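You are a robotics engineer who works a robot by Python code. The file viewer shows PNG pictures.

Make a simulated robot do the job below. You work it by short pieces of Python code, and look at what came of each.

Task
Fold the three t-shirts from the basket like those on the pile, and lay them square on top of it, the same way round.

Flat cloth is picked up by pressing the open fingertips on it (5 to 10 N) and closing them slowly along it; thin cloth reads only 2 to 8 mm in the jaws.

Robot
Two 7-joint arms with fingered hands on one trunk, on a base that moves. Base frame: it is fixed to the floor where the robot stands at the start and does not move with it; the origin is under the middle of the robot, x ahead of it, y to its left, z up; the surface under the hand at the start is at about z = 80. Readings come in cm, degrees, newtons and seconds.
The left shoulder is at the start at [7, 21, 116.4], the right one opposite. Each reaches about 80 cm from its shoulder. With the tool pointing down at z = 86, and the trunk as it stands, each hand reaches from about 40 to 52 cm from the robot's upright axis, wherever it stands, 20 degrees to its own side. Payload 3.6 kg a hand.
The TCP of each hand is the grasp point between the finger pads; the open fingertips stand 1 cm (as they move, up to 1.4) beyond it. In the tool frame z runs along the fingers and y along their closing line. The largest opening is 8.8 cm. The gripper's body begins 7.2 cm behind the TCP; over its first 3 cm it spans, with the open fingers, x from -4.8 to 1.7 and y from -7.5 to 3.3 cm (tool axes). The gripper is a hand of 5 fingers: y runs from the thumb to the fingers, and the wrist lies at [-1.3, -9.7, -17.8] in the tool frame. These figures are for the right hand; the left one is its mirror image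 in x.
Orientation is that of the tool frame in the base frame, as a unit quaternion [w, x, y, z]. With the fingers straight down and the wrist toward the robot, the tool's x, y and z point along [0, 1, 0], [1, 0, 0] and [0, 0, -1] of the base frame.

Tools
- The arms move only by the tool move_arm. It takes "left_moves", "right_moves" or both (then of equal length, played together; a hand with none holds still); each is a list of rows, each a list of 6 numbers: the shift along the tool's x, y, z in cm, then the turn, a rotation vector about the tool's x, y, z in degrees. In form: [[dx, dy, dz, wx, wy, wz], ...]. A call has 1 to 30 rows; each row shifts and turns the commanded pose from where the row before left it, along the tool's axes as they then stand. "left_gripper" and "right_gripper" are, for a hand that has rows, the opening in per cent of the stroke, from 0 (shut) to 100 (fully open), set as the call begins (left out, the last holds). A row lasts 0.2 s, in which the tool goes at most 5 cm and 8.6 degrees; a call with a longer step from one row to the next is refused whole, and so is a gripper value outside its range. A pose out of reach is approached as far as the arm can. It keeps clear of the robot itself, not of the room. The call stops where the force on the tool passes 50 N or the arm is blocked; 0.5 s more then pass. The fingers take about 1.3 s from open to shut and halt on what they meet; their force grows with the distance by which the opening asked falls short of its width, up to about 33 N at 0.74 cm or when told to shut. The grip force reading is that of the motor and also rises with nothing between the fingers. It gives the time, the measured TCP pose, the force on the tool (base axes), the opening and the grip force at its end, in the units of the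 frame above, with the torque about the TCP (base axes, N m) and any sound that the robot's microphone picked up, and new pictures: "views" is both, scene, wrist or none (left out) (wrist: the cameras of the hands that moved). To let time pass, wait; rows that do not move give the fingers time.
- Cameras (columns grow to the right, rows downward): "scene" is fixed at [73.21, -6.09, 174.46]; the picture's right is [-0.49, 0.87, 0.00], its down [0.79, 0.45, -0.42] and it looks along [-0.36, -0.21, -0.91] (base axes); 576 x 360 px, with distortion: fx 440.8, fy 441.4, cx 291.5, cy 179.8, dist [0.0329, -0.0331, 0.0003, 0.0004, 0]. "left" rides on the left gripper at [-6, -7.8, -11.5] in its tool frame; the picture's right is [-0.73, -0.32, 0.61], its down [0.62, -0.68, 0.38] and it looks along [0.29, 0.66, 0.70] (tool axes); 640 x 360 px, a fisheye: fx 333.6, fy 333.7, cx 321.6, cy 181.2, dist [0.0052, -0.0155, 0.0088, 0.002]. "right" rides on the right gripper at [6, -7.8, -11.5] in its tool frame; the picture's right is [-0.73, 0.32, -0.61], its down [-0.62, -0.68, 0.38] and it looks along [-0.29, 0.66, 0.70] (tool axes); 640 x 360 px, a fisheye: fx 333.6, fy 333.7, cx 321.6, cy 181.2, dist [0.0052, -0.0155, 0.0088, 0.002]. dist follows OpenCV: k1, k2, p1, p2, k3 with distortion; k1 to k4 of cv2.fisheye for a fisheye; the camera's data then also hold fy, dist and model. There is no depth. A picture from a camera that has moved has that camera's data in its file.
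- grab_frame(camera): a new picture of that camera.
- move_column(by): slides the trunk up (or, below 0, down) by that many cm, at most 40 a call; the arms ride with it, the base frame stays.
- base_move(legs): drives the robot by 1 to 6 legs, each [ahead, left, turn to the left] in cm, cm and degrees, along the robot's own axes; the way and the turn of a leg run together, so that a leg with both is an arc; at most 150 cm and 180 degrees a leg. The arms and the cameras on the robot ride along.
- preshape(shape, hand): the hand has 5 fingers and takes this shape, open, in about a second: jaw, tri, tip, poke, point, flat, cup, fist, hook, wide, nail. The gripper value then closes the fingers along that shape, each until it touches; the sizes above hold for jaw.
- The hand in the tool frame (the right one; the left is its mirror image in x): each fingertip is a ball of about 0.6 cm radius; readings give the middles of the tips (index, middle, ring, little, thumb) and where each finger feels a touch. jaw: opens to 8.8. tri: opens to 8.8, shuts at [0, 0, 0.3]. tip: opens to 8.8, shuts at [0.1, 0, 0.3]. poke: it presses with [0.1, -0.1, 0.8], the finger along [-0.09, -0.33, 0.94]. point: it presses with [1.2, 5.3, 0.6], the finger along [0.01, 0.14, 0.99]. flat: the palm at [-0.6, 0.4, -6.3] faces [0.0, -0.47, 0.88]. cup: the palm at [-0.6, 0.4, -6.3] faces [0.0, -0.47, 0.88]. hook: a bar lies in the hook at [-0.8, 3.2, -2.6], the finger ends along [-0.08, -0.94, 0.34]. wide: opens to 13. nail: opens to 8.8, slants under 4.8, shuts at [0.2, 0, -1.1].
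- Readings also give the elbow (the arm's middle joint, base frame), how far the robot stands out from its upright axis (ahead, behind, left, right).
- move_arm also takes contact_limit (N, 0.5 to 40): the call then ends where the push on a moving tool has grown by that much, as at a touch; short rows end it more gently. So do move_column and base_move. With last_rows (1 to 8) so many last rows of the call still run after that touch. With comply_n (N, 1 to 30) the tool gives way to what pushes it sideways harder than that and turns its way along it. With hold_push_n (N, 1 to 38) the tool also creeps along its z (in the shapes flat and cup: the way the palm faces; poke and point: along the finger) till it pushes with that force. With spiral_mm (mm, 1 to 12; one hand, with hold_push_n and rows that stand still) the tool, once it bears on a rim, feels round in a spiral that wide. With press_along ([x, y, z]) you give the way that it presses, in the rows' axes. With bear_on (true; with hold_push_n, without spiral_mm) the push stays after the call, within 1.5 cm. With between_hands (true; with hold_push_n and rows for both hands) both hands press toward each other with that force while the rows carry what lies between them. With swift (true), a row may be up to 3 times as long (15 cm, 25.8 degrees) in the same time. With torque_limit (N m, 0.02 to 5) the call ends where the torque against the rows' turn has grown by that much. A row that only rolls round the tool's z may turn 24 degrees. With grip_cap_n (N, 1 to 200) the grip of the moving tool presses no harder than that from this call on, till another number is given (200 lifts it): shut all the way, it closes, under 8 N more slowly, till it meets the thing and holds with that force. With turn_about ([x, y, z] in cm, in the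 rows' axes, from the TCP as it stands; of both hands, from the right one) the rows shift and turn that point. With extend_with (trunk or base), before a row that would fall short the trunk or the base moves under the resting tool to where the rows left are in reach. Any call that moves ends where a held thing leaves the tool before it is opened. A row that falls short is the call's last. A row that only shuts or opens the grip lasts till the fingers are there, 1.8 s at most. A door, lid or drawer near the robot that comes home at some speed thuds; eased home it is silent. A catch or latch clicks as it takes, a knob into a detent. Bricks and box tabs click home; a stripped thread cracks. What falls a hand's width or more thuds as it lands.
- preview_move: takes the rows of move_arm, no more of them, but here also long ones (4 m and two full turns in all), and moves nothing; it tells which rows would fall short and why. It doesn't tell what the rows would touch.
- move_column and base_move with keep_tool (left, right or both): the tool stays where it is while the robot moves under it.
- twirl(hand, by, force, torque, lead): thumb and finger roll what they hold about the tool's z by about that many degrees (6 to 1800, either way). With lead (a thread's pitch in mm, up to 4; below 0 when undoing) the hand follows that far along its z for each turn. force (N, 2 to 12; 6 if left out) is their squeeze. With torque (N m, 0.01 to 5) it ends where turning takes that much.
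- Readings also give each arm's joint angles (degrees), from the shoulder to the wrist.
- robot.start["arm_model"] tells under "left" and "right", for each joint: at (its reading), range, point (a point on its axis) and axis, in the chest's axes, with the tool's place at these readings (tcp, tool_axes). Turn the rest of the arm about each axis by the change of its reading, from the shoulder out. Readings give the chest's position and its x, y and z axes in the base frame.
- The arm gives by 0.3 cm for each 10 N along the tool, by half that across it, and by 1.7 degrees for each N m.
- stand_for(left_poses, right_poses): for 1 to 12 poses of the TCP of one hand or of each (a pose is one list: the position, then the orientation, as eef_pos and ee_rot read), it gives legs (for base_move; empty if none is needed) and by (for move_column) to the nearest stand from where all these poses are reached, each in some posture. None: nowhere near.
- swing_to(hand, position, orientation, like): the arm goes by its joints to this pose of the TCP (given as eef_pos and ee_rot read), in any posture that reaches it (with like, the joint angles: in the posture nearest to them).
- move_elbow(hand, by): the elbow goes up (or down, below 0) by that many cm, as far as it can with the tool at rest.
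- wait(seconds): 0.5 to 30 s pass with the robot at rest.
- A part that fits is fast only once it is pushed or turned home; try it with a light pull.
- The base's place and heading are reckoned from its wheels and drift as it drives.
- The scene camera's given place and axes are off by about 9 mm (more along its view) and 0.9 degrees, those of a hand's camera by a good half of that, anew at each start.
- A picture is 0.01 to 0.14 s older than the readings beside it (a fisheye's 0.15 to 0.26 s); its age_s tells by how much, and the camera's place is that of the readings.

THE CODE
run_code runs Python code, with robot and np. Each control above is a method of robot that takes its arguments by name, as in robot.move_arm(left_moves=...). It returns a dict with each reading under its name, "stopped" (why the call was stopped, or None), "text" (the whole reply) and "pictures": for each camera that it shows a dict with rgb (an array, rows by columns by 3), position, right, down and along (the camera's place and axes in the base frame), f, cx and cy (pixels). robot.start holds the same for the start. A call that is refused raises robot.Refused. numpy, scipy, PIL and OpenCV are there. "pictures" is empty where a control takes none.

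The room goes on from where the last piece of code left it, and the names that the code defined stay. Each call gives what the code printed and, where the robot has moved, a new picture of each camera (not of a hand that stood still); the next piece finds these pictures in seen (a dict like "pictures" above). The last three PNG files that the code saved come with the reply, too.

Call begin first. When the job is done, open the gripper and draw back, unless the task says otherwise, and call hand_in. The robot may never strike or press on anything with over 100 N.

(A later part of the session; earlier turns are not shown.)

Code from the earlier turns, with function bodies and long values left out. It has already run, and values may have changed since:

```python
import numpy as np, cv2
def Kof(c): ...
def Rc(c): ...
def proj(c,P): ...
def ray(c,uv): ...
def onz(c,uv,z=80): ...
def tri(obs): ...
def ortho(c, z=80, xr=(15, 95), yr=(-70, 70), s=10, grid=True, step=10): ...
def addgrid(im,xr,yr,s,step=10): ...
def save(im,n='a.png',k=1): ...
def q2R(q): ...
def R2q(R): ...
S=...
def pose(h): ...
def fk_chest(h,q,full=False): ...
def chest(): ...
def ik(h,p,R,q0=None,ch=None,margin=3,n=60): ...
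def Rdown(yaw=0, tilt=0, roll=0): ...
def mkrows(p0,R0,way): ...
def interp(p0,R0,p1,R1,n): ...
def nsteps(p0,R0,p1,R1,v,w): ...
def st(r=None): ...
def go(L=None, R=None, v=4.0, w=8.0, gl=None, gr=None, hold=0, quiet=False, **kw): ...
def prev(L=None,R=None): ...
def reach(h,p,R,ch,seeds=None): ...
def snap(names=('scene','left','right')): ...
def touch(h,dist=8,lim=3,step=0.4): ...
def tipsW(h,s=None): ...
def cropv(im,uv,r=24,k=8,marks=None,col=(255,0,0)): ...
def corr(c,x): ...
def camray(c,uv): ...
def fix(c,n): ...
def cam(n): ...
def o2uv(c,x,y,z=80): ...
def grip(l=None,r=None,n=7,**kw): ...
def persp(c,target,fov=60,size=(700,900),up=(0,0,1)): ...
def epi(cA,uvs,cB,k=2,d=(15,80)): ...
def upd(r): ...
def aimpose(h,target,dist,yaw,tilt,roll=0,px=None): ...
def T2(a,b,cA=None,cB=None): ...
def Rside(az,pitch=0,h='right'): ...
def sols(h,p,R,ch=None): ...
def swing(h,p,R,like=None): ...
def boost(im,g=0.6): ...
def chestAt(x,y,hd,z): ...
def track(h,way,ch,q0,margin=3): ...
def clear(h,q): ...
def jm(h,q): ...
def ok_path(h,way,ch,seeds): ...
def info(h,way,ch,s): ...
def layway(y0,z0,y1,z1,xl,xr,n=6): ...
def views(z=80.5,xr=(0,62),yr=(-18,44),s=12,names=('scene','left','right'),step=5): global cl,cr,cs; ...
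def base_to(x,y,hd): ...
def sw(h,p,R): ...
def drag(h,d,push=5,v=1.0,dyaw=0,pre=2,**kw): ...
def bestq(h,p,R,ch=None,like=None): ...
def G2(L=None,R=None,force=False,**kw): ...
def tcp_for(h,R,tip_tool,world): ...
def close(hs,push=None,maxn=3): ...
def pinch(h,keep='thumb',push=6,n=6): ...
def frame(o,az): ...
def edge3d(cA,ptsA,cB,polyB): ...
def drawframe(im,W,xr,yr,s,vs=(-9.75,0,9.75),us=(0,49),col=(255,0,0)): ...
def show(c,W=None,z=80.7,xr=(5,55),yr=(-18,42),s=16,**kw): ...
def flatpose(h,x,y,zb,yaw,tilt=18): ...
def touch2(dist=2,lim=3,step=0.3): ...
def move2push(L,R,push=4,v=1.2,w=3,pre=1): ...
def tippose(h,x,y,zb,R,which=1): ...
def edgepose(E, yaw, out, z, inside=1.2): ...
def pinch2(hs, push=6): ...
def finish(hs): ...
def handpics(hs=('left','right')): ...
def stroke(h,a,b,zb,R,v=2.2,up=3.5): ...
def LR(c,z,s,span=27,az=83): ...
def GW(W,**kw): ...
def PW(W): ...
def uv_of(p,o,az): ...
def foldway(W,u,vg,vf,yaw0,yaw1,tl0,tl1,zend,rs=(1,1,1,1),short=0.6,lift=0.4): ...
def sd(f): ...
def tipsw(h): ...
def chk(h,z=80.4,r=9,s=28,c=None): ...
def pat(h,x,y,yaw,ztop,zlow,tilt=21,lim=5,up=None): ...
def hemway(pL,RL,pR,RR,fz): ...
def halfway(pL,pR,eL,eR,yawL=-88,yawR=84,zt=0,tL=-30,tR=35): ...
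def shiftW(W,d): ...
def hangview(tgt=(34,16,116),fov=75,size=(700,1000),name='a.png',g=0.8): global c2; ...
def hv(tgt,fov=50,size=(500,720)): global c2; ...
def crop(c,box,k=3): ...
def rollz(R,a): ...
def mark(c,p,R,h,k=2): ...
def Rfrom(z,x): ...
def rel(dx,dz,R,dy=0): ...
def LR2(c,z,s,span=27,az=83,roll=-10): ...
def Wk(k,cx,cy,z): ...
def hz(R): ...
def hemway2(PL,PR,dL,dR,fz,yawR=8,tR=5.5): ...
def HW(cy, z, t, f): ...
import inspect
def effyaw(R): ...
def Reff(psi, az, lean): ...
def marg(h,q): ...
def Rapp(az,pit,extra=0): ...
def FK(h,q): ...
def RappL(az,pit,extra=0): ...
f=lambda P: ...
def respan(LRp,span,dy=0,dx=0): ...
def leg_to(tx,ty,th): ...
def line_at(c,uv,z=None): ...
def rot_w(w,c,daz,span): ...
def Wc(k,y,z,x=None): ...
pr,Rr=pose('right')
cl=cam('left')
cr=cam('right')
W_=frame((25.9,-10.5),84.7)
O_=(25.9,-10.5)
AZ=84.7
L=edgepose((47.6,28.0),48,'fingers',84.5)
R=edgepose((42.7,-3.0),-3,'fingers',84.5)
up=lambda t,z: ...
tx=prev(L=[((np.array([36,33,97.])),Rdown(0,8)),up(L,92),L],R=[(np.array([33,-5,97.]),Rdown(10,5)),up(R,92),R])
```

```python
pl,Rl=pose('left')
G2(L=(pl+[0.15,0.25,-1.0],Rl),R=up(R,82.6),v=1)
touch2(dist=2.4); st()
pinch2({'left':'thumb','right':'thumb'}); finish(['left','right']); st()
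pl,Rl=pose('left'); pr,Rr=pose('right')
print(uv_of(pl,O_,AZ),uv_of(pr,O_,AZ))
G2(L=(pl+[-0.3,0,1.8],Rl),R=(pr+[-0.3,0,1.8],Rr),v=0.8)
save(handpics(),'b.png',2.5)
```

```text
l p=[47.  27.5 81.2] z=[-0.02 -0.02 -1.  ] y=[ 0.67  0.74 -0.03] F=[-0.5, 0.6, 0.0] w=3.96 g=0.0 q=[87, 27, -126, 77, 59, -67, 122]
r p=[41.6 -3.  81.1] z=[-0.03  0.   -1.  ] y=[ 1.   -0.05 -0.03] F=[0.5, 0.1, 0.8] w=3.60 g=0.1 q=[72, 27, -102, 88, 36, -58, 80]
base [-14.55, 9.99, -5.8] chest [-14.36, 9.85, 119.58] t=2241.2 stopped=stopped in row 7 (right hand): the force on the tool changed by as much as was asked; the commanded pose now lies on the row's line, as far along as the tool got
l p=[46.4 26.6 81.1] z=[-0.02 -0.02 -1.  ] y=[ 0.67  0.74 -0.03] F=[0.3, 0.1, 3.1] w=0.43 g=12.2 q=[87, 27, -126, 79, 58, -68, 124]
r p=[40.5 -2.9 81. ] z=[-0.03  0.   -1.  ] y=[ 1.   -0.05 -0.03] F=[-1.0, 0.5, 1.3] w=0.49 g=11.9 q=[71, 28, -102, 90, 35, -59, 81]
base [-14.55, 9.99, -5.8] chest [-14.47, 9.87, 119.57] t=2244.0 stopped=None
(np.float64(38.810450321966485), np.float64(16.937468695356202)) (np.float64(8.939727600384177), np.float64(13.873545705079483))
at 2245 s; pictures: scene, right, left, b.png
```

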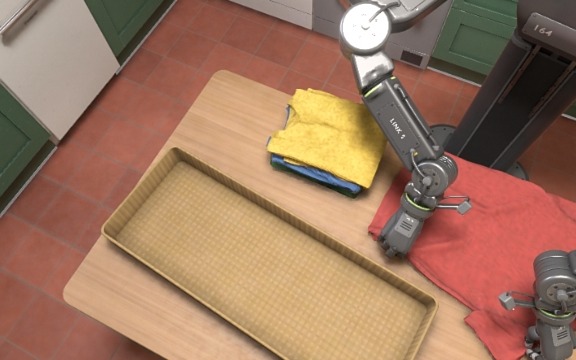

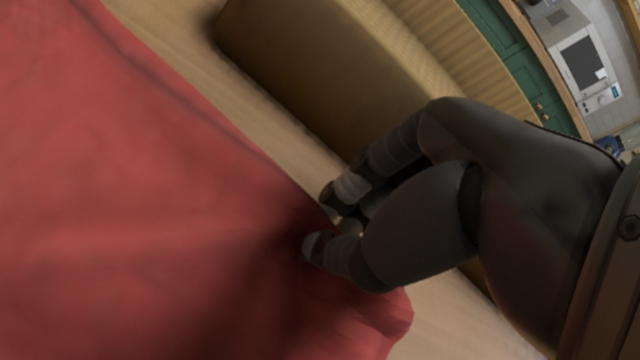

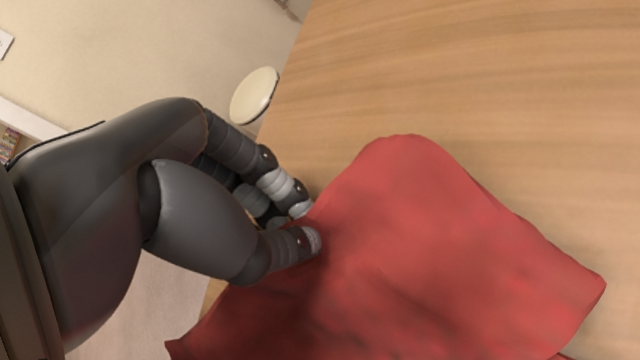

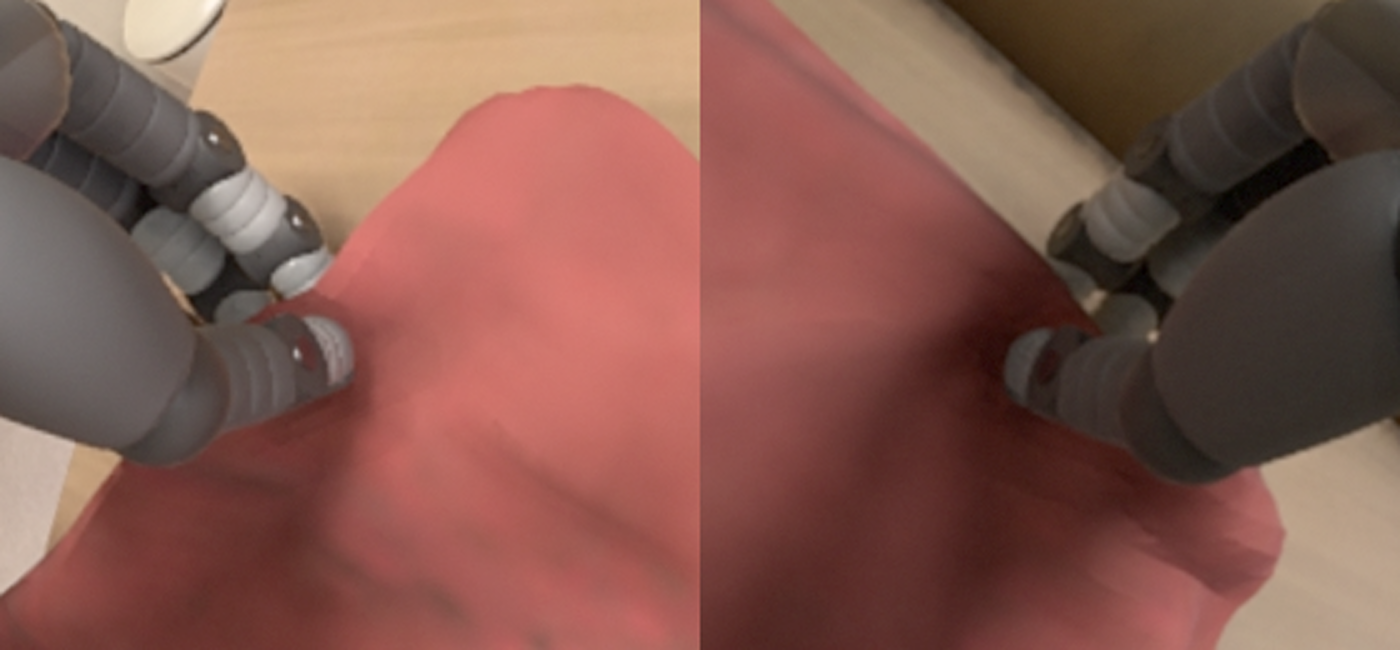

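```python
FL=foldway(W_,38.8,16.9,10.6,48,-52,0,42,83); FR=foldway(W_,8.9,13.9,10.0,-3,-3,0,40,82.6)
for a,b in zip(FL,FR): print(a[0].round(1),b[0].round(1))
print(prev(L=FL,R=FR).split('\n')[0])
G2(L=FL[:3],R=FR[:3],v=1.5,w=5); a=cam('scene')['rgb'][130:,340:]
G2(L=FL[3:],R=FR[3:],v=1.5,w=5); st()
save(np.hstack([a,cam('scene')['rgb'][130:,340:]]),'s.png',3.2)
save(np.vstack([boost(cam('left')['rgb'],.7),boost(cam('right')['rgb'],.7)]),'b.png',1.5)
```

```text
[44.4 26.8 85.1] [39.3 -2.8 83.4]
[40.  27.2 86.8] [36.7 -2.6 84.4]
[36.3 27.5 85.4] [34.5 -2.4 83.6]
[34.7 27.6 83.8] [33.6 -2.3 83.4]
[34.4 27.7 83. ] [33.4 -2.3 82.6]
left hand would fall short: row 5 (row 5: joint 3, 7 at its end (1 is at the shoulder); short by 0.5 cm and 4.0 degrees; another posture of the arm reaches the last pose; with extend_with the robot looks for a place from which the rows are in reach)
l p=[34.2 27.8 82.9] z=[ 0.42 -0.53 -0.74] y=[ 0.45 -0.58  0.68] F=[0.5, -0.3, 0.5] w=0.38 g=11.8 q=[-8, 46, -14, 98, -47, 30, 84]
r p=[33.2 -2.2 82.4] z=[ 0.64 -0.04 -0.76] y=[ 0.76 -0.04  0.64] F=[0.0, -0.4, -0.1] w=0.23 g=11.8 q=[47, 35, -101, 110, -37, -80, 106]
base [-14.55, 9.99, -5.7] chest [-14.52, 10.0, 119.55] t=2252.6 stopped=None
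at 2253 s; pictures: scene, right, left, s.png, b.png
```

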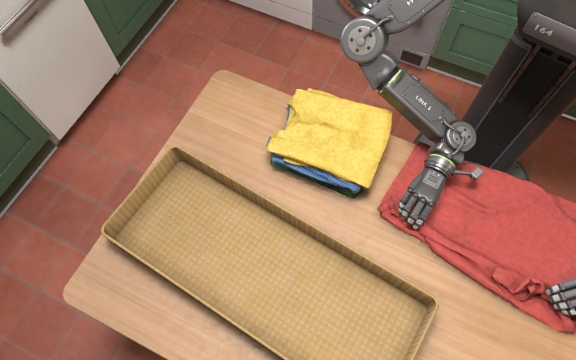

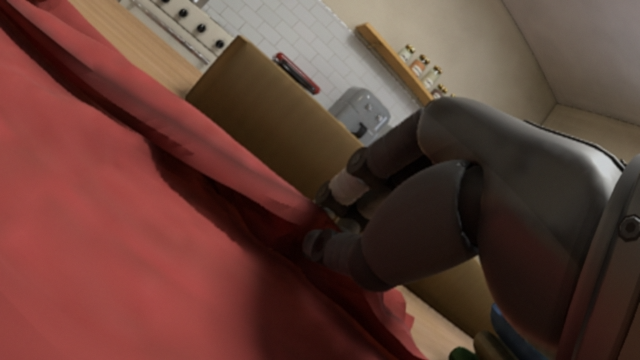

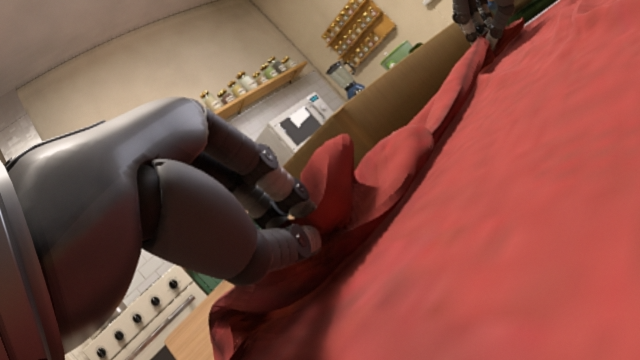

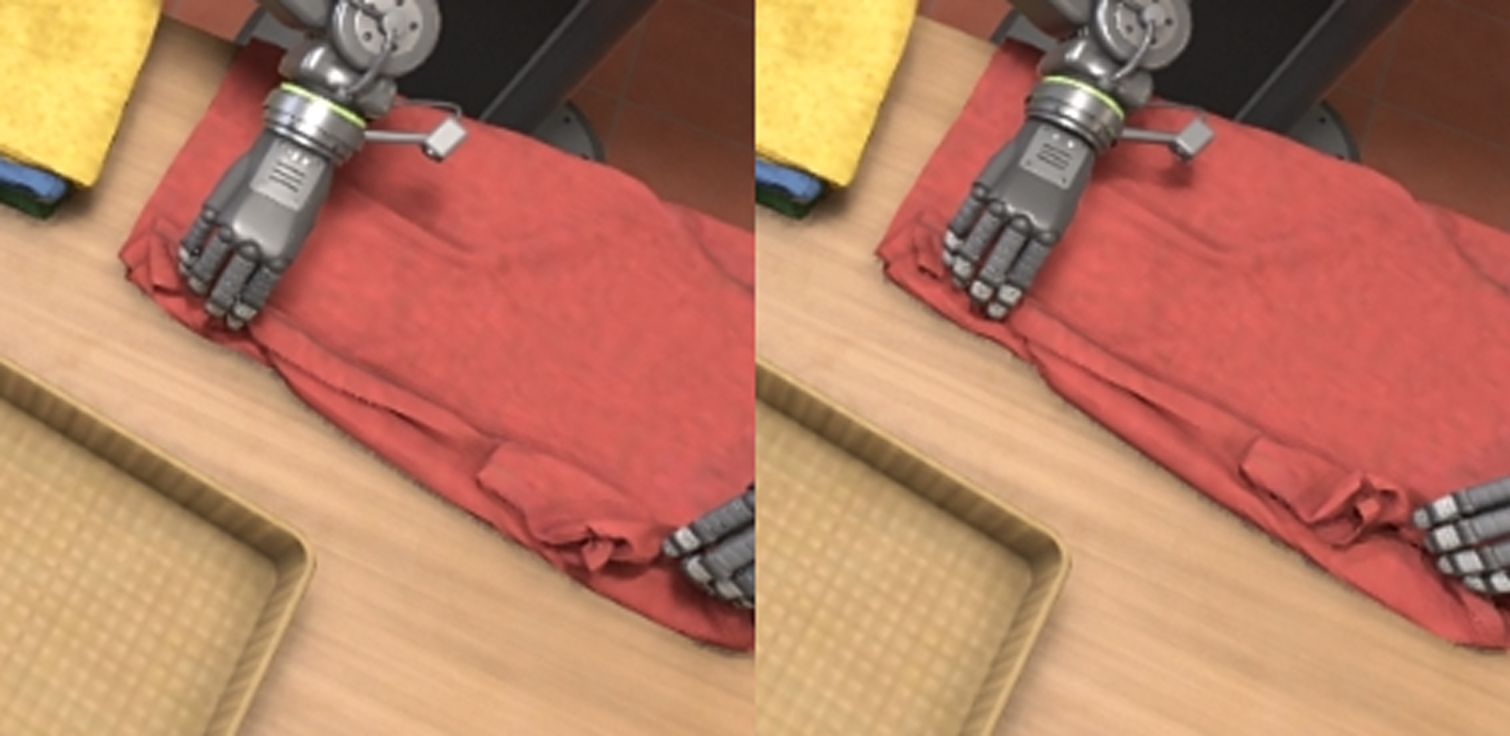

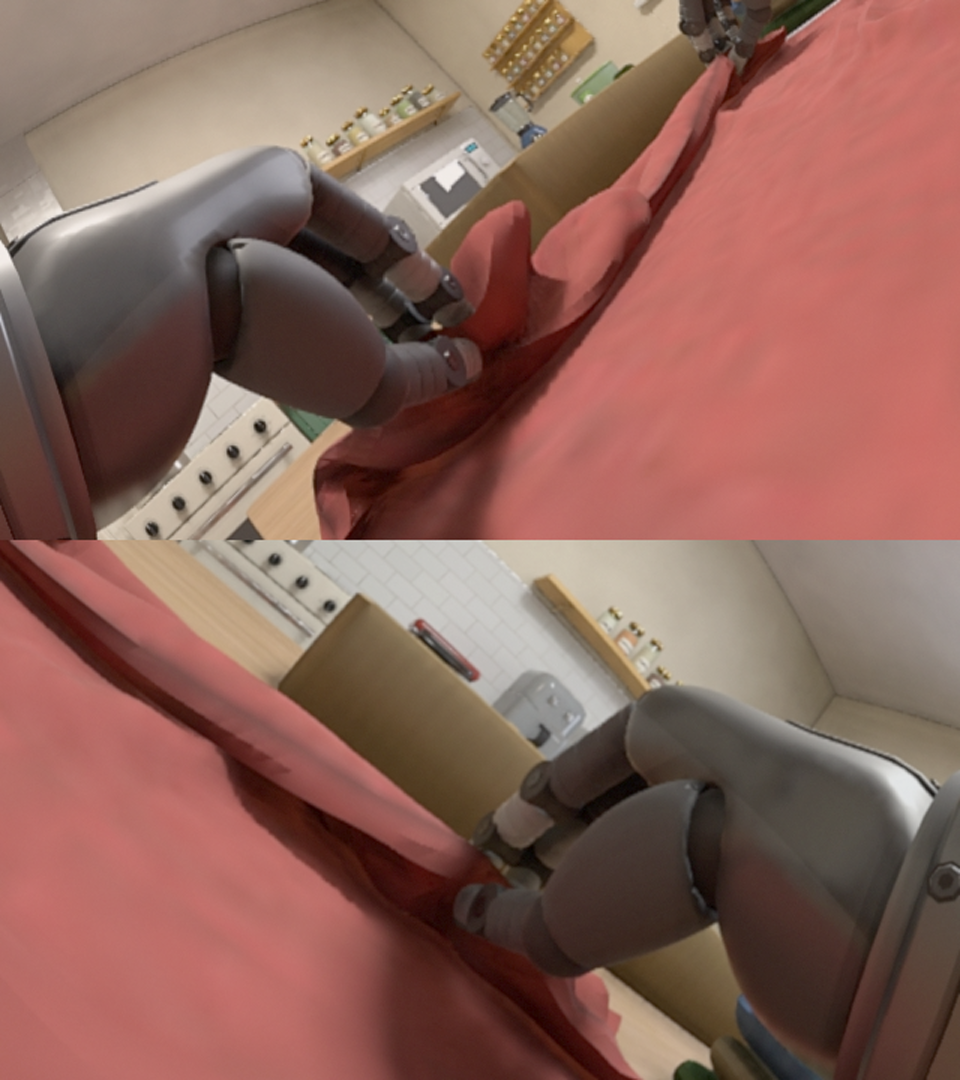

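```python
def avgscene(n=4):
    cs_=[cam('scene') for _ in range(n)]
    c=dict(cs_[0]); c['rgb']=np.mean([x['rgb'].astype(float) for x in cs_],0).astype(np.uint8); return c
c=avgscene()
save(show(c,W_,81.2,xr=(20,50),yr=(-15,38),s=26),'a.png')
print(S['left_elbow'])
```

```text
[-3.66, 51.49, 97.89]
at 2253 s; pictures: a.png
```

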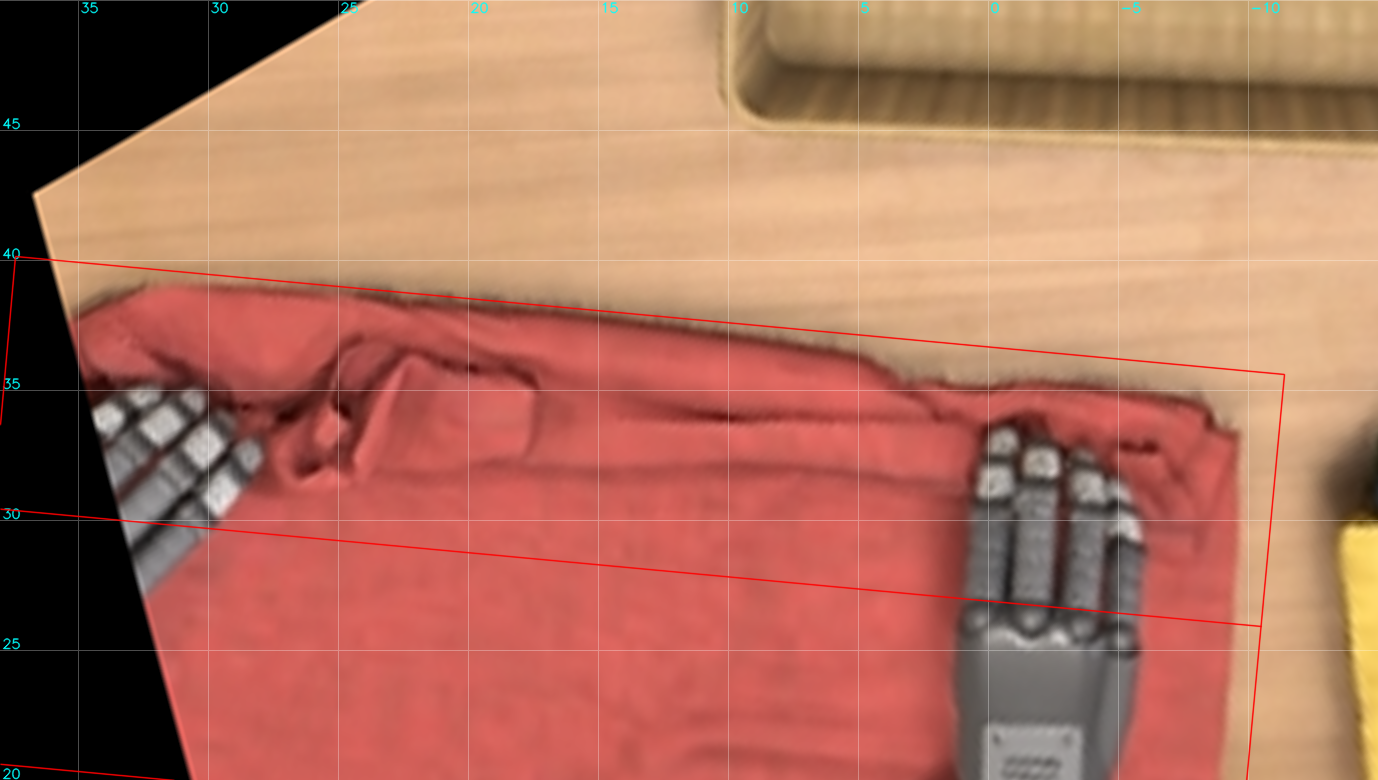

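```python
pl,Rl=pose('left'); pr,Rr=pose('right')
G2(L=(pl+[-1.2,0.1,0],Rl),v=0.6,force=True)
grip(30,30,n=5)
pl,Rl=pose('left')
G2(L=[(pl+[-2.5,2.4,0.4],Rl)],R=[(pr+[-3.5,0,0.4],Rr)],v=1.2,force=True)
r=upd(robot.move_column(by=9)); st()
sw('left',(24,35,102),Rdown(-45,8))
G2(R=((24,-6,101),Rdown(35,10)),gr=30); st()
cl=cam('left'); cr=cam('right')
save(np.hstack([show(cl,W_,81,xr=(5,47),yr=(-15,42),s=14),show(cr,W_,81,xr=(5,47),yr=(-15,42),s=14)]),'a.png')
save(show(avgscene(),None,81.2,xr=(15,47),yr=(-15,38),s=26),'b.png')
```

```text
l p=[30.5 30.3 92.3] z=[ 0.42 -0.53 -0.74] y=[ 0.45 -0.58  0.68] F=[-0.4, 0.2, -0.4] w=2.72 g=0.0 q=[-19, 48, -5, 102, -44, 32, 80]
r p=[29.8 -2.  91.8] z=[ 0.65 -0.04 -0.76] y=[ 0.76 -0.04  0.65] F=[0.1, 0.1, -0.7] w=2.55 g=0.0 q=[38, 38, -95, 115, -43, -80, 101]
base [-14.55, 9.99, -5.8] chest [-14.58, 10.0, 128.76] t=2258.3 stopped=None
l p=[ 24.   34.9 102. ] z=[ 0.1  -0.1  -0.99] y=[ 0.7  -0.7   0.14] F=[0.4, -0.3, 0.4] w=2.72 g=0.1 q=[38, 102, -68, 136, 74, -18, 1]
r p=[ 24.   -5.9 101. ] z=[ 0.14  0.1  -0.98] y=[0.81 0.56 0.17] F=[-0.6, 1.1, 0.1] w=2.56 g=0.2 q=[70, 66, -96, 138, 30, -45, 52]
base [-14.55, 9.99, -5.8] chest [-14.63, 9.98, 128.61] t=2263.4 stopped=None
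at 2263 s; pictures: scene, right, left, a.png, b.png
```

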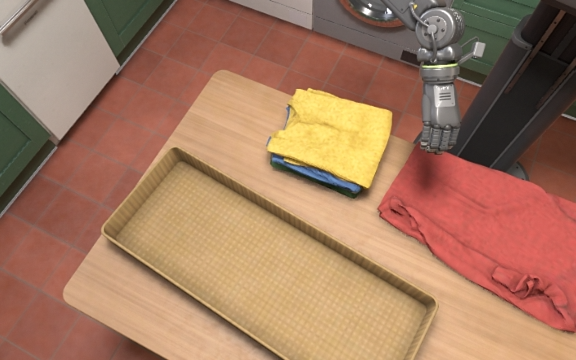

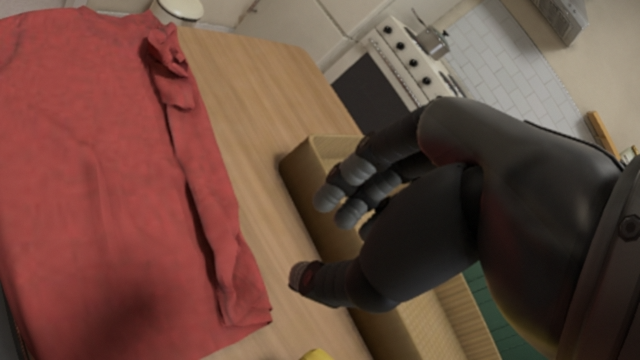

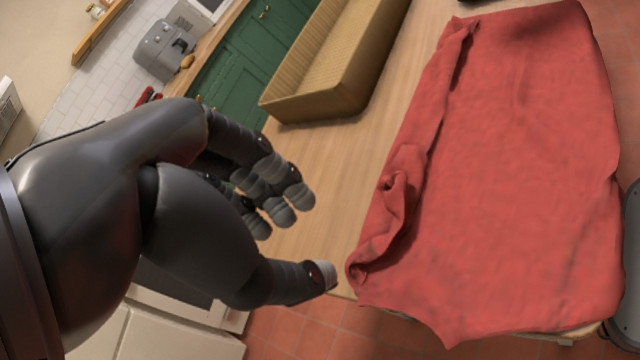

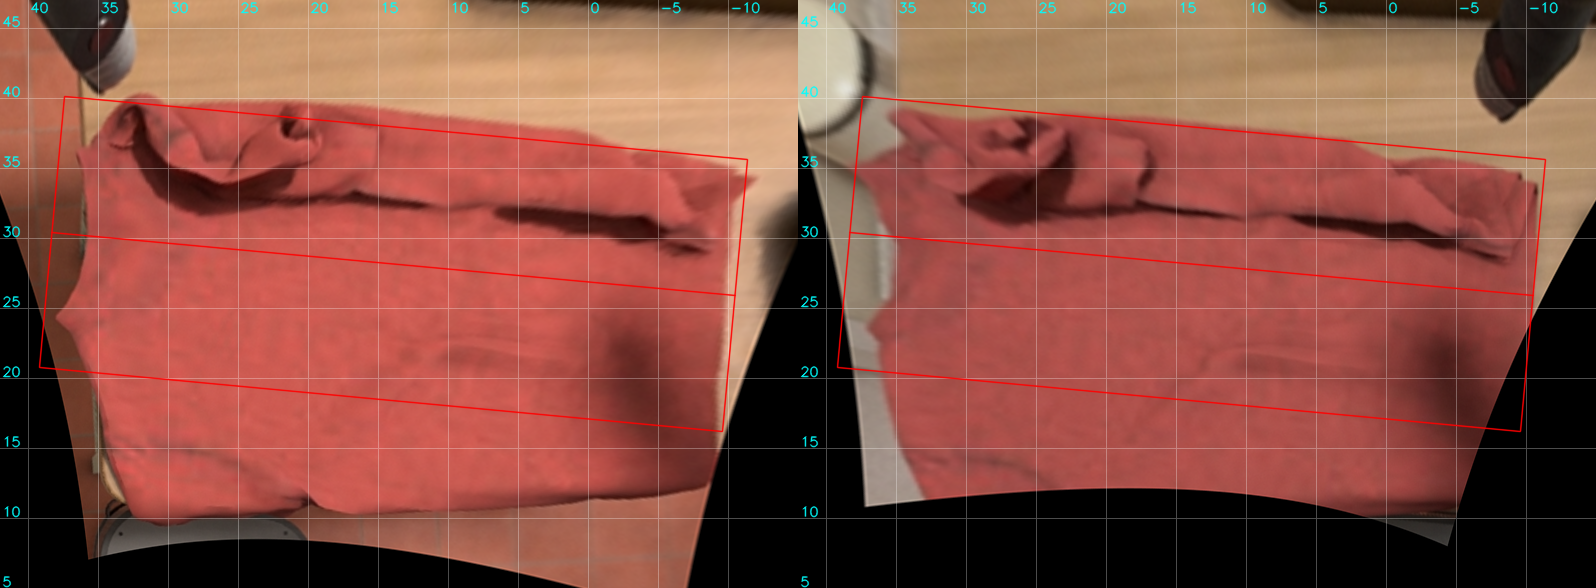

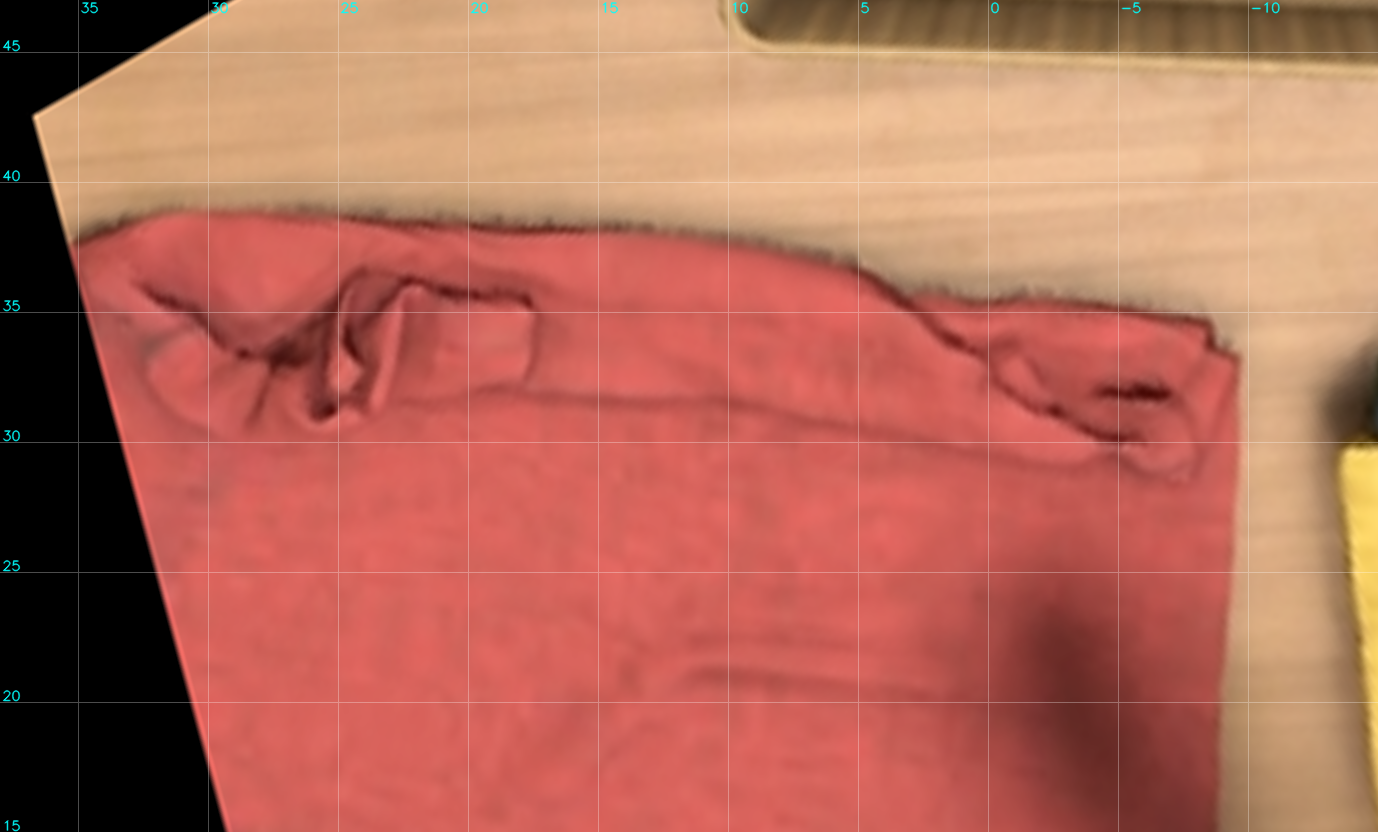

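```python
r=upd(robot.move_column(by=-5))
G2(R=[((34.5,10.5,88),Rdown(25,1.2)),((35.3,11,84.5),Rdown(25,1.2))],gr=20)
touch('right',dist=3.6,lim=4,step=0.3); st()
Rb=Rdown(-15,6)
G2(L=[((36,27,92),Rdown(-25,8)),((40,22.3,86),Rb)],gl=0)
G2(L=((39.6,22.3,82.4),Rb),v=1,contact_limit=4)
G2(L=((33,21.3,82.4),Rb),v=1.0,contact_limit=5); a=cam('scene')['rgb'][200:,420:]
G2(L=((23,19.5,82.0),Rb),v=1.0,contact_limit=5); st()
G2(L=[((23,20,87),Rb),((26,35,98),Rdown(-40,10))])
cl=cam('left')
save(show(cl,W_,81,xr=(12,47),yr=(5,42),s=22),'a.png')
save(np.hstack([a,cam('scene')['rgb'][200:,420:]]),'s.png',4.5)
```

```text
l p=[24.1 35.1 97. ] z=[ 0.1  -0.1  -0.99] y=[ 0.7  -0.7   0.14] F=[0.3, 0.8, 0.2] w=2.72 g=0.1 q=[39, 102, -69, 136, 74, -18, 1]
r p=[35.2 11.1 81.4] z=[ 0.02  0.01 -1.  ] y=[0.9  0.43 0.02] F=[-0.1, 0.0, 2.3] w=1.76 g=0.0 q=[60, 16, -97, 88, 26, -52, 63]
base [-14.55, 9.99, -5.8] chest [-14.5, 10.04, 123.67] t=2270.1 stopped=stopped in row 12 (right hand): the force on the tool changed by as much as was asked; the commanded pose now lies on the row's line, as far along as the tool got
l p=[23.1 19.5 82. ] z=[ 0.1  -0.03 -0.99] y=[ 0.96 -0.26  0.1 ] F=[0.9, -0.4, 0.4] w=0.02 g=12.1 q=[21, 52, -72, 129, -7, -68, 74]
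r p=[35.2 11.1 81.4] z=[ 0.02  0.01 -1.  ] y=[0.9  0.43 0.02] F=[0.2, 0.0, 1.3] w=1.17 g=0.9 q=[60, 16, -97, 88, 25, -52, 64]
base [-14.55, 9.99, -5.8] chest [-14.51, 9.91, 123.66] t=2283.4 stopped=None
at 2286 s; pictures: scene, right, left, a.png, s.png
```

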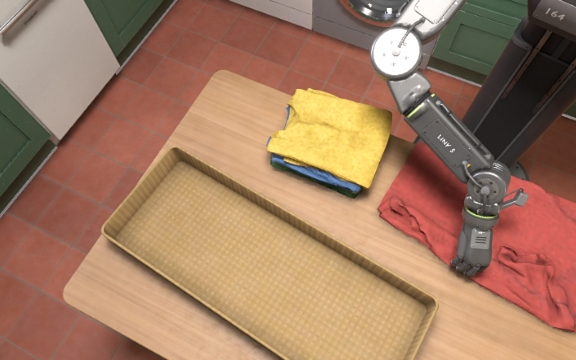

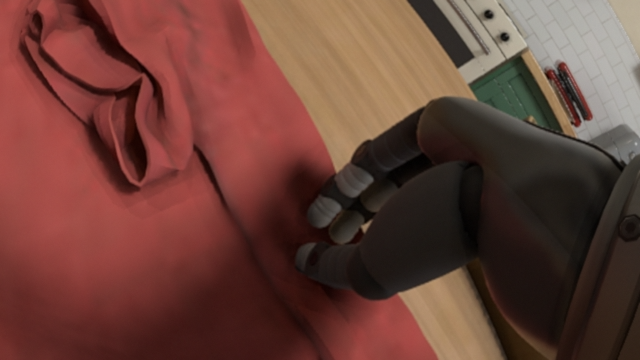

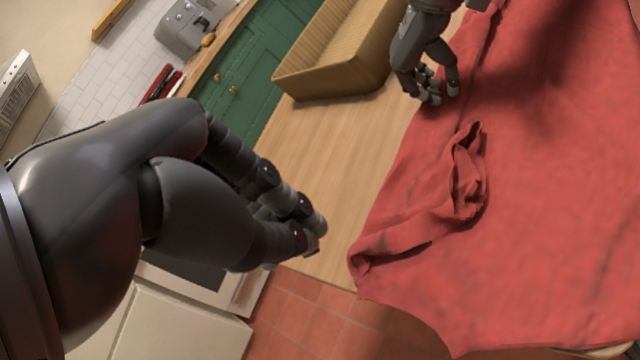

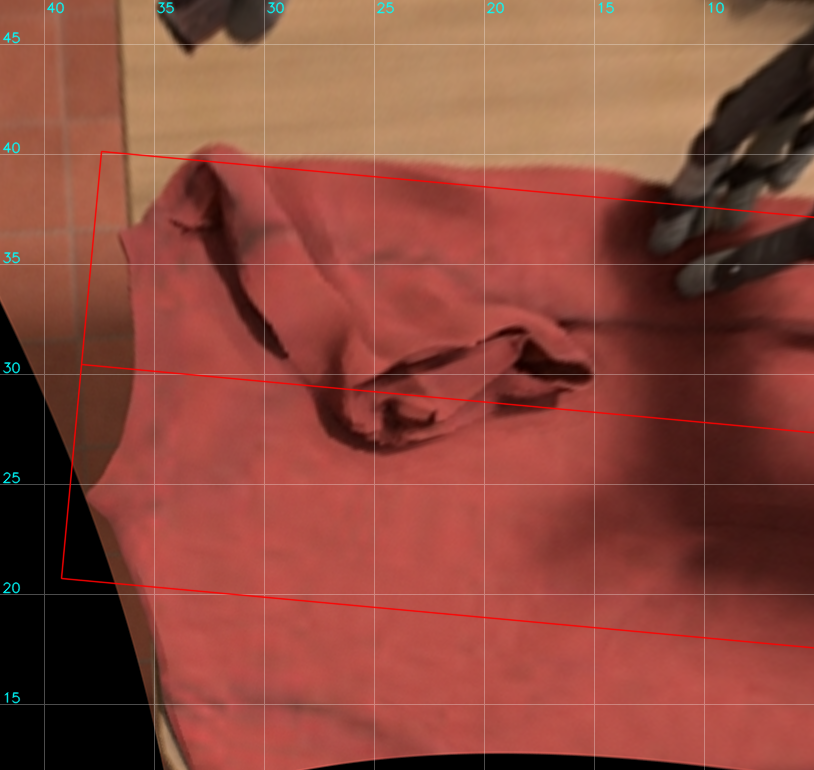

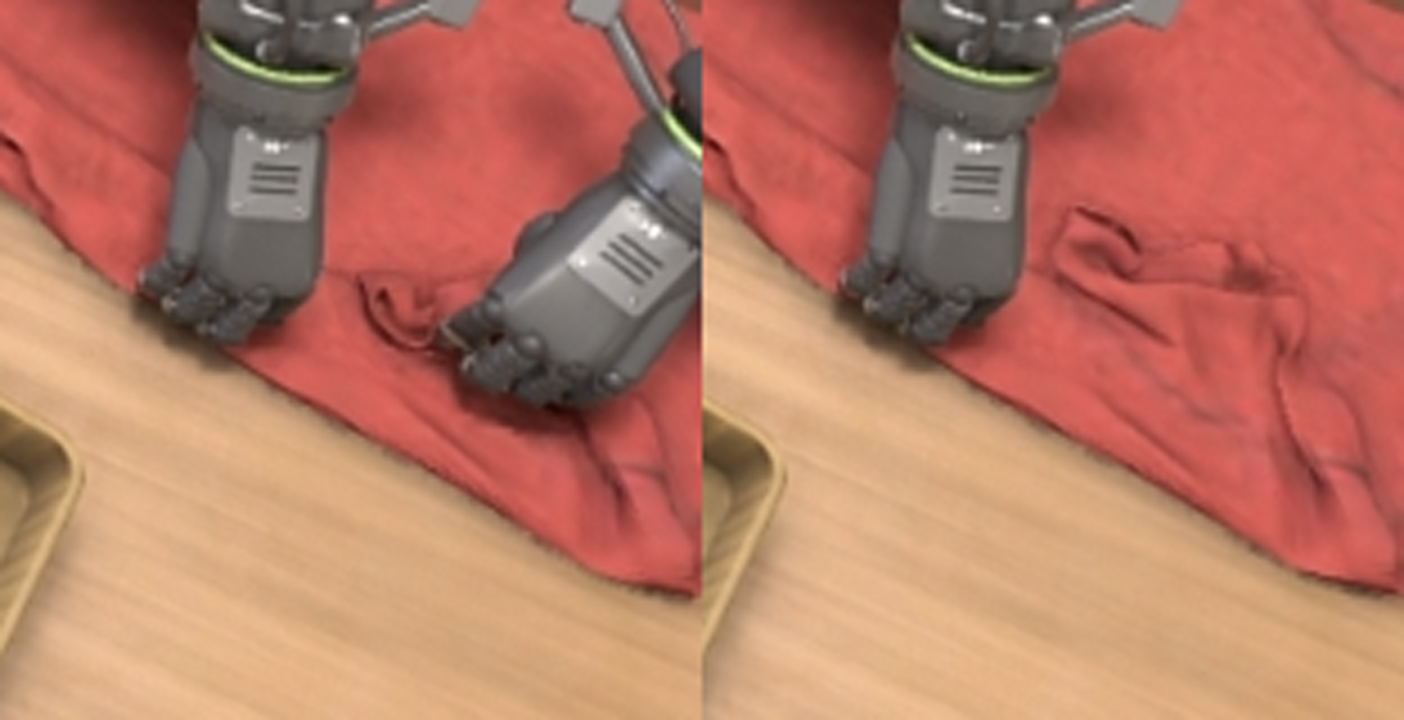

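```python
G2(L=[((34,23.3,88),Rb)])
G2(L=((34.3,23.2,82.0),Rb),v=1,contact_limit=3); st()
G2(L=[((30,22.3,81.8),Rb),((21.5,20.3,81.6),Rb)],v=0.9,contact_limit=5); st()
G2(L=[((21.5,20.5,87),Rb),((24,31,93),Rdown(-45,10))])
cl=cam('left')
save(show(cl,W_,81,xr=(12,47),yr=(5,42),s=22),'a.png')
save(boost(np.hstack([cam('right')['rgb'][:260,:330],cl['rgb'][:260,310:]]),.6),'b.png',2.3)
```

```text
l p=[34.4 23.3 82.2] z=[ 0.1  -0.03 -0.99] y=[ 0.96 -0.26  0.11] F=[0.8, 0.3, 0.1] w=0.02 g=12.3 q=[27, 51, -62, 112, 11, -54, 60]
r p=[35.1 11.1 81.4] z=[ 0.02  0.01 -1.  ] y=[0.9  0.43 0.02] F=[-0.1, 0.3, 1.7] w=1.16 g=0.3 q=[60, 16, -97, 88, 25, -52, 64]
base [-14.55, 9.99, -5.8] chest [-14.47, 9.99, 123.59] t=2294.2 stopped=None
l p=[21.5 20.3 81.6] z=[ 0.1  -0.03 -0.99] y=[ 0.96 -0.26  0.11] F=[1.6, -0.3, 1.6] w=0.02 g=12.0 q=[12, 52, -66, 130, -10, -67, 71]
r p=[35.1 11.1 81.4] z=[ 0.02  0.01 -1.  ] y=[0.9  0.43 0.02] F=[-1.2, 0.0, 1.3] w=1.16 g=0.9 q=[60, 16, -97, 88, 26, -52, 63]
base [-14.55, 9.99, -5.8] chest [-14.5, 10.06, 123.72] t=2300.2 stopped=None
at 2303 s; pictures: scene, left, a.png, b.png
```

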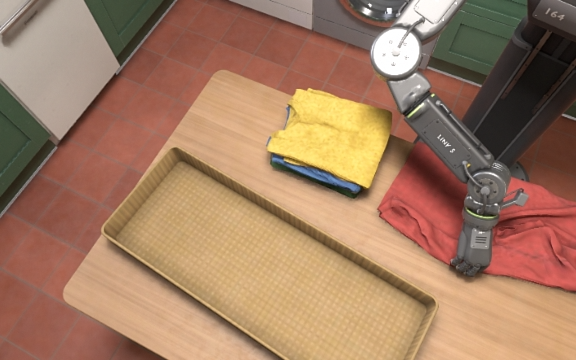

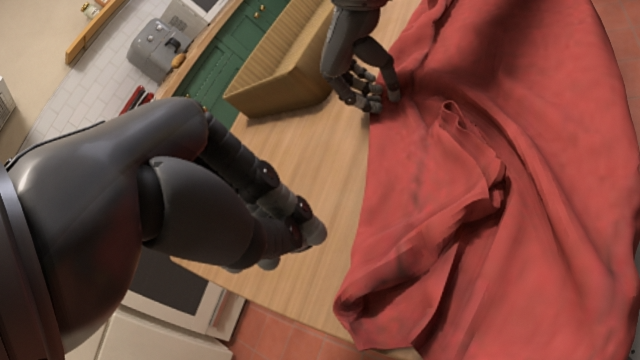

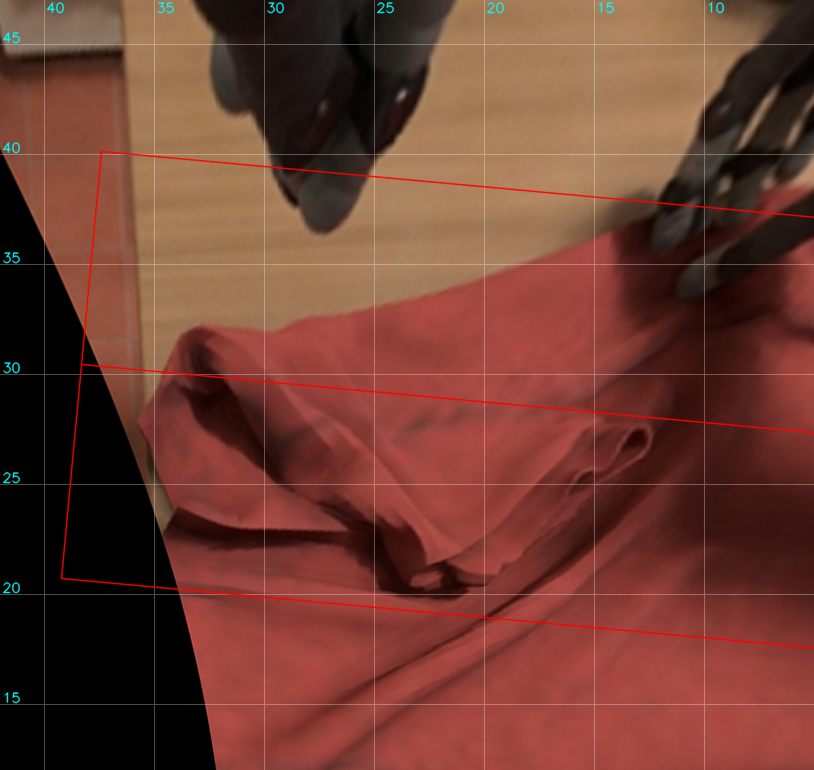

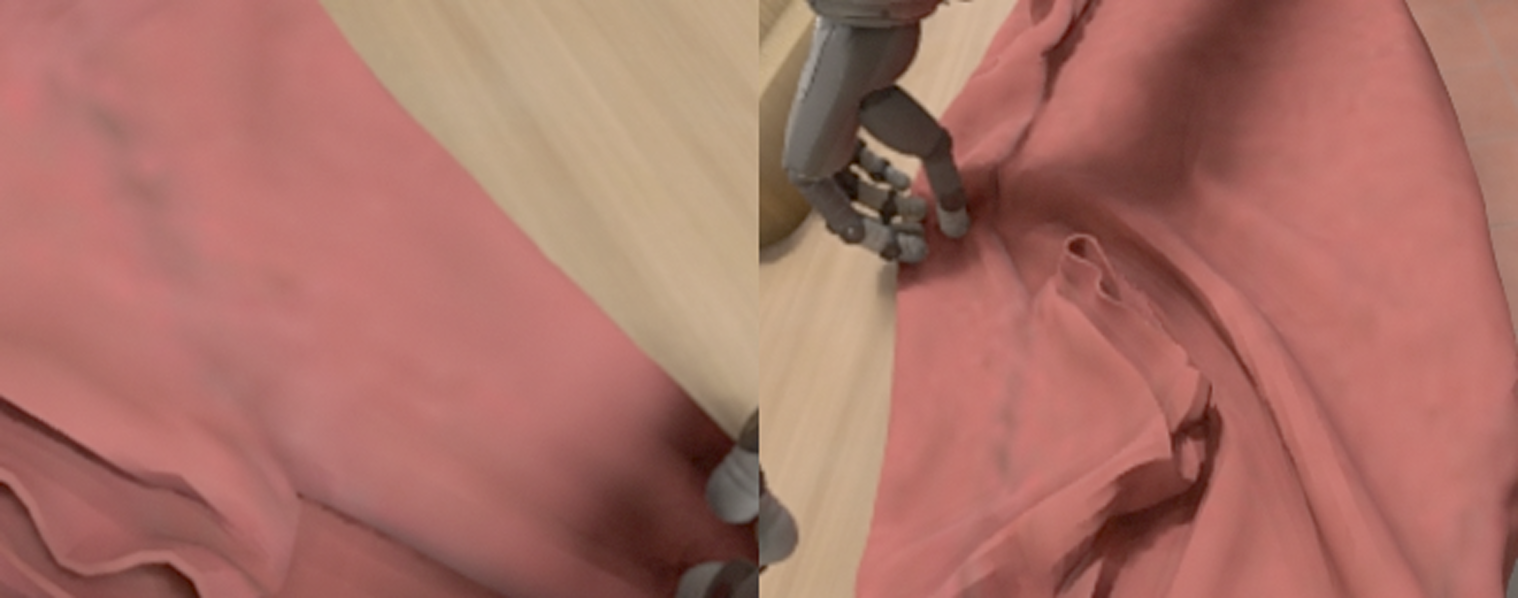

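```python
G2(L=[((29.6,28,86),Rdown(-60,1.2))],gl=25)
touch('left',dist=5.2,lim=4,step=0.3); st()
drag('left',(7.8,1.8),push=5,v=0.7,dyaw=-10); st()
pl,Rl=pose('left')
G2(L=[(pl+[0,0,4],Rl)],v=1.5); G2(L=[((25,36,98),Rdown(-48,10))])
cl=cam('left')
save(show(cl,W_,81,xr=(5,47),yr=(-12,42),s=22),'a.png')
```

```text
l p=[29.3 28.2 81.4] z=[ 0.01 -0.02 -1.  ] y=[ 0.5  -0.87  0.02] F=[0.0, -0.7, 1.8] w=2.27 g=0.0 q=[29, 65, -63, 108, 71, -32, -20]
r p=[35.1 11.1 81.4] z=[ 0.02  0.01 -1.  ] y=[0.91 0.42 0.02] F=[-0.2, 0.2, 1.5] w=1.16 g=1.4 q=[60, 16, -97, 88, 26, -52, 63]
base [-14.55, 9.99, -5.8] chest [-14.61, 10.02, 123.55] t=2310.6 stopped=stopped in row 17 (left hand): the force on the tool changed by as much as was asked; the commanded pose now lies on the row's line, as far along as the tool got
l p=[37.1 29.8 81.2] z=[ 0.01 -0.02 -1.  ] y=[ 0.34 -0.94  0.02] F=[-1.2, -1.0, 2.4] w=1.67 g=1.3 q=[38, 54, -60, 84, 95, -46, -55]
r p=[35.1 11.1 81.4] z=[ 0.02  0.01 -1.  ] y=[0.91 0.42 0.02] F=[-0.2, 0.6, 1.1] w=1.12 g=0.9 q=[60, 16, -97, 88, 25, -52, 64]
base [-14.55, 9.99, -5.8] chest [-14.45, 10.0, 123.62] t=2314.2 stopped=None
at 2317 s; pictures: scene, left, a.png
```

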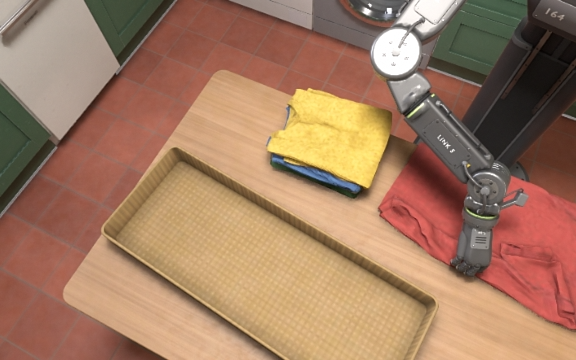

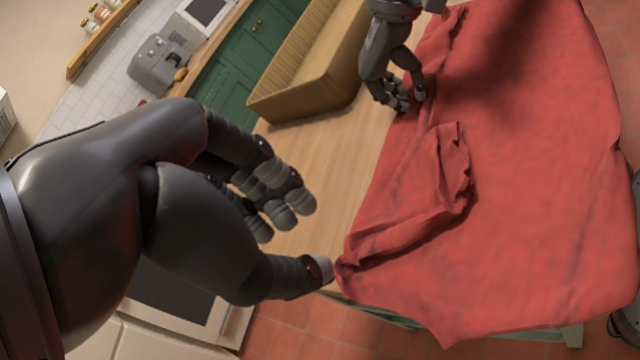

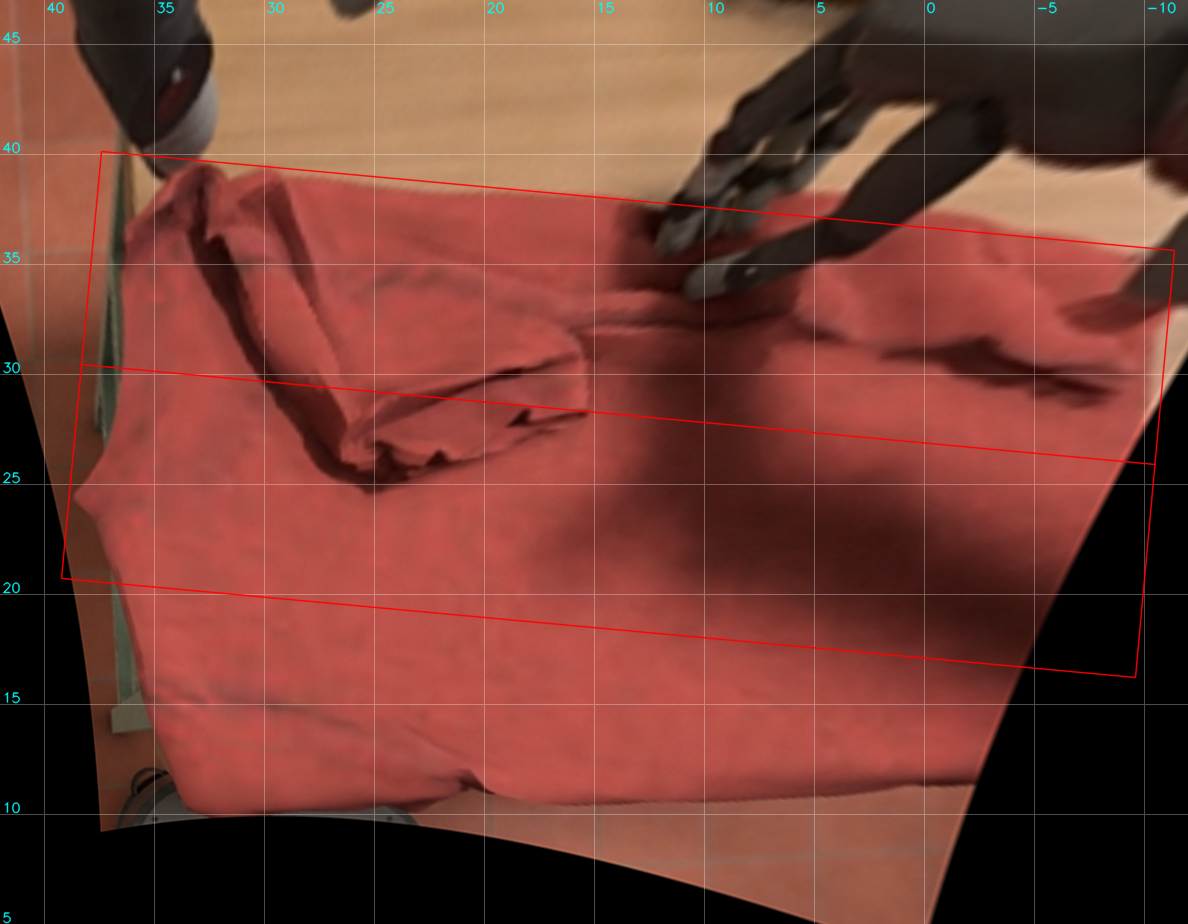

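```python
Rb2=Rdown(-60,6)
a0=np.array([33.0,25.3]); a1=np.array([29.0,34.0])
G2(L=[((a0[0],a0[1],87),Rb2)],gl=0)
G2(L=((a0[0],a0[1],82.3),Rb2),v=1,contact_limit=3)
G2(L=((a1[0],a1[1],82.2),Rb2),v=0.9,contact_limit=3); st()
G2(L=[((a1[0],a1[1],87),Rb2),((25,35,96),Rdown(-48,10))])
cl=cam('left')
save(show(cl,W_,81,xr=(12,47),yr=(5,42),s=22),'a.png')
save(boost(np.hstack([cam('right')['rgb'][:260,:330],cl['rgb'][60:320,310:]]),.6),'b.png',2.3)
```

```text
l p=[29.  34.1 82.3] z=[ 0.05 -0.09 -0.99] y=[ 0.5  -0.86  0.1 ] F=[0.5, 0.0, -0.8] w=0.00 g=11.9 q=[20, 73, -55, 104, 99, -26, -49]
r p=[35.1 11.1 81.4] z=[ 0.02  0.01 -1.  ] y=[0.91 0.42 0.02] F=[-0.4, 0.7, 1.3] w=1.13 g=1.1 q=[60, 16, -97, 88, 25, -52, 63]
base [-14.55, 9.99, -5.8] chest [-14.43, 10.07, 123.67] t=2325.4 stopped=None
at 2328 s; pictures: scene, left, a.png, b.png
```

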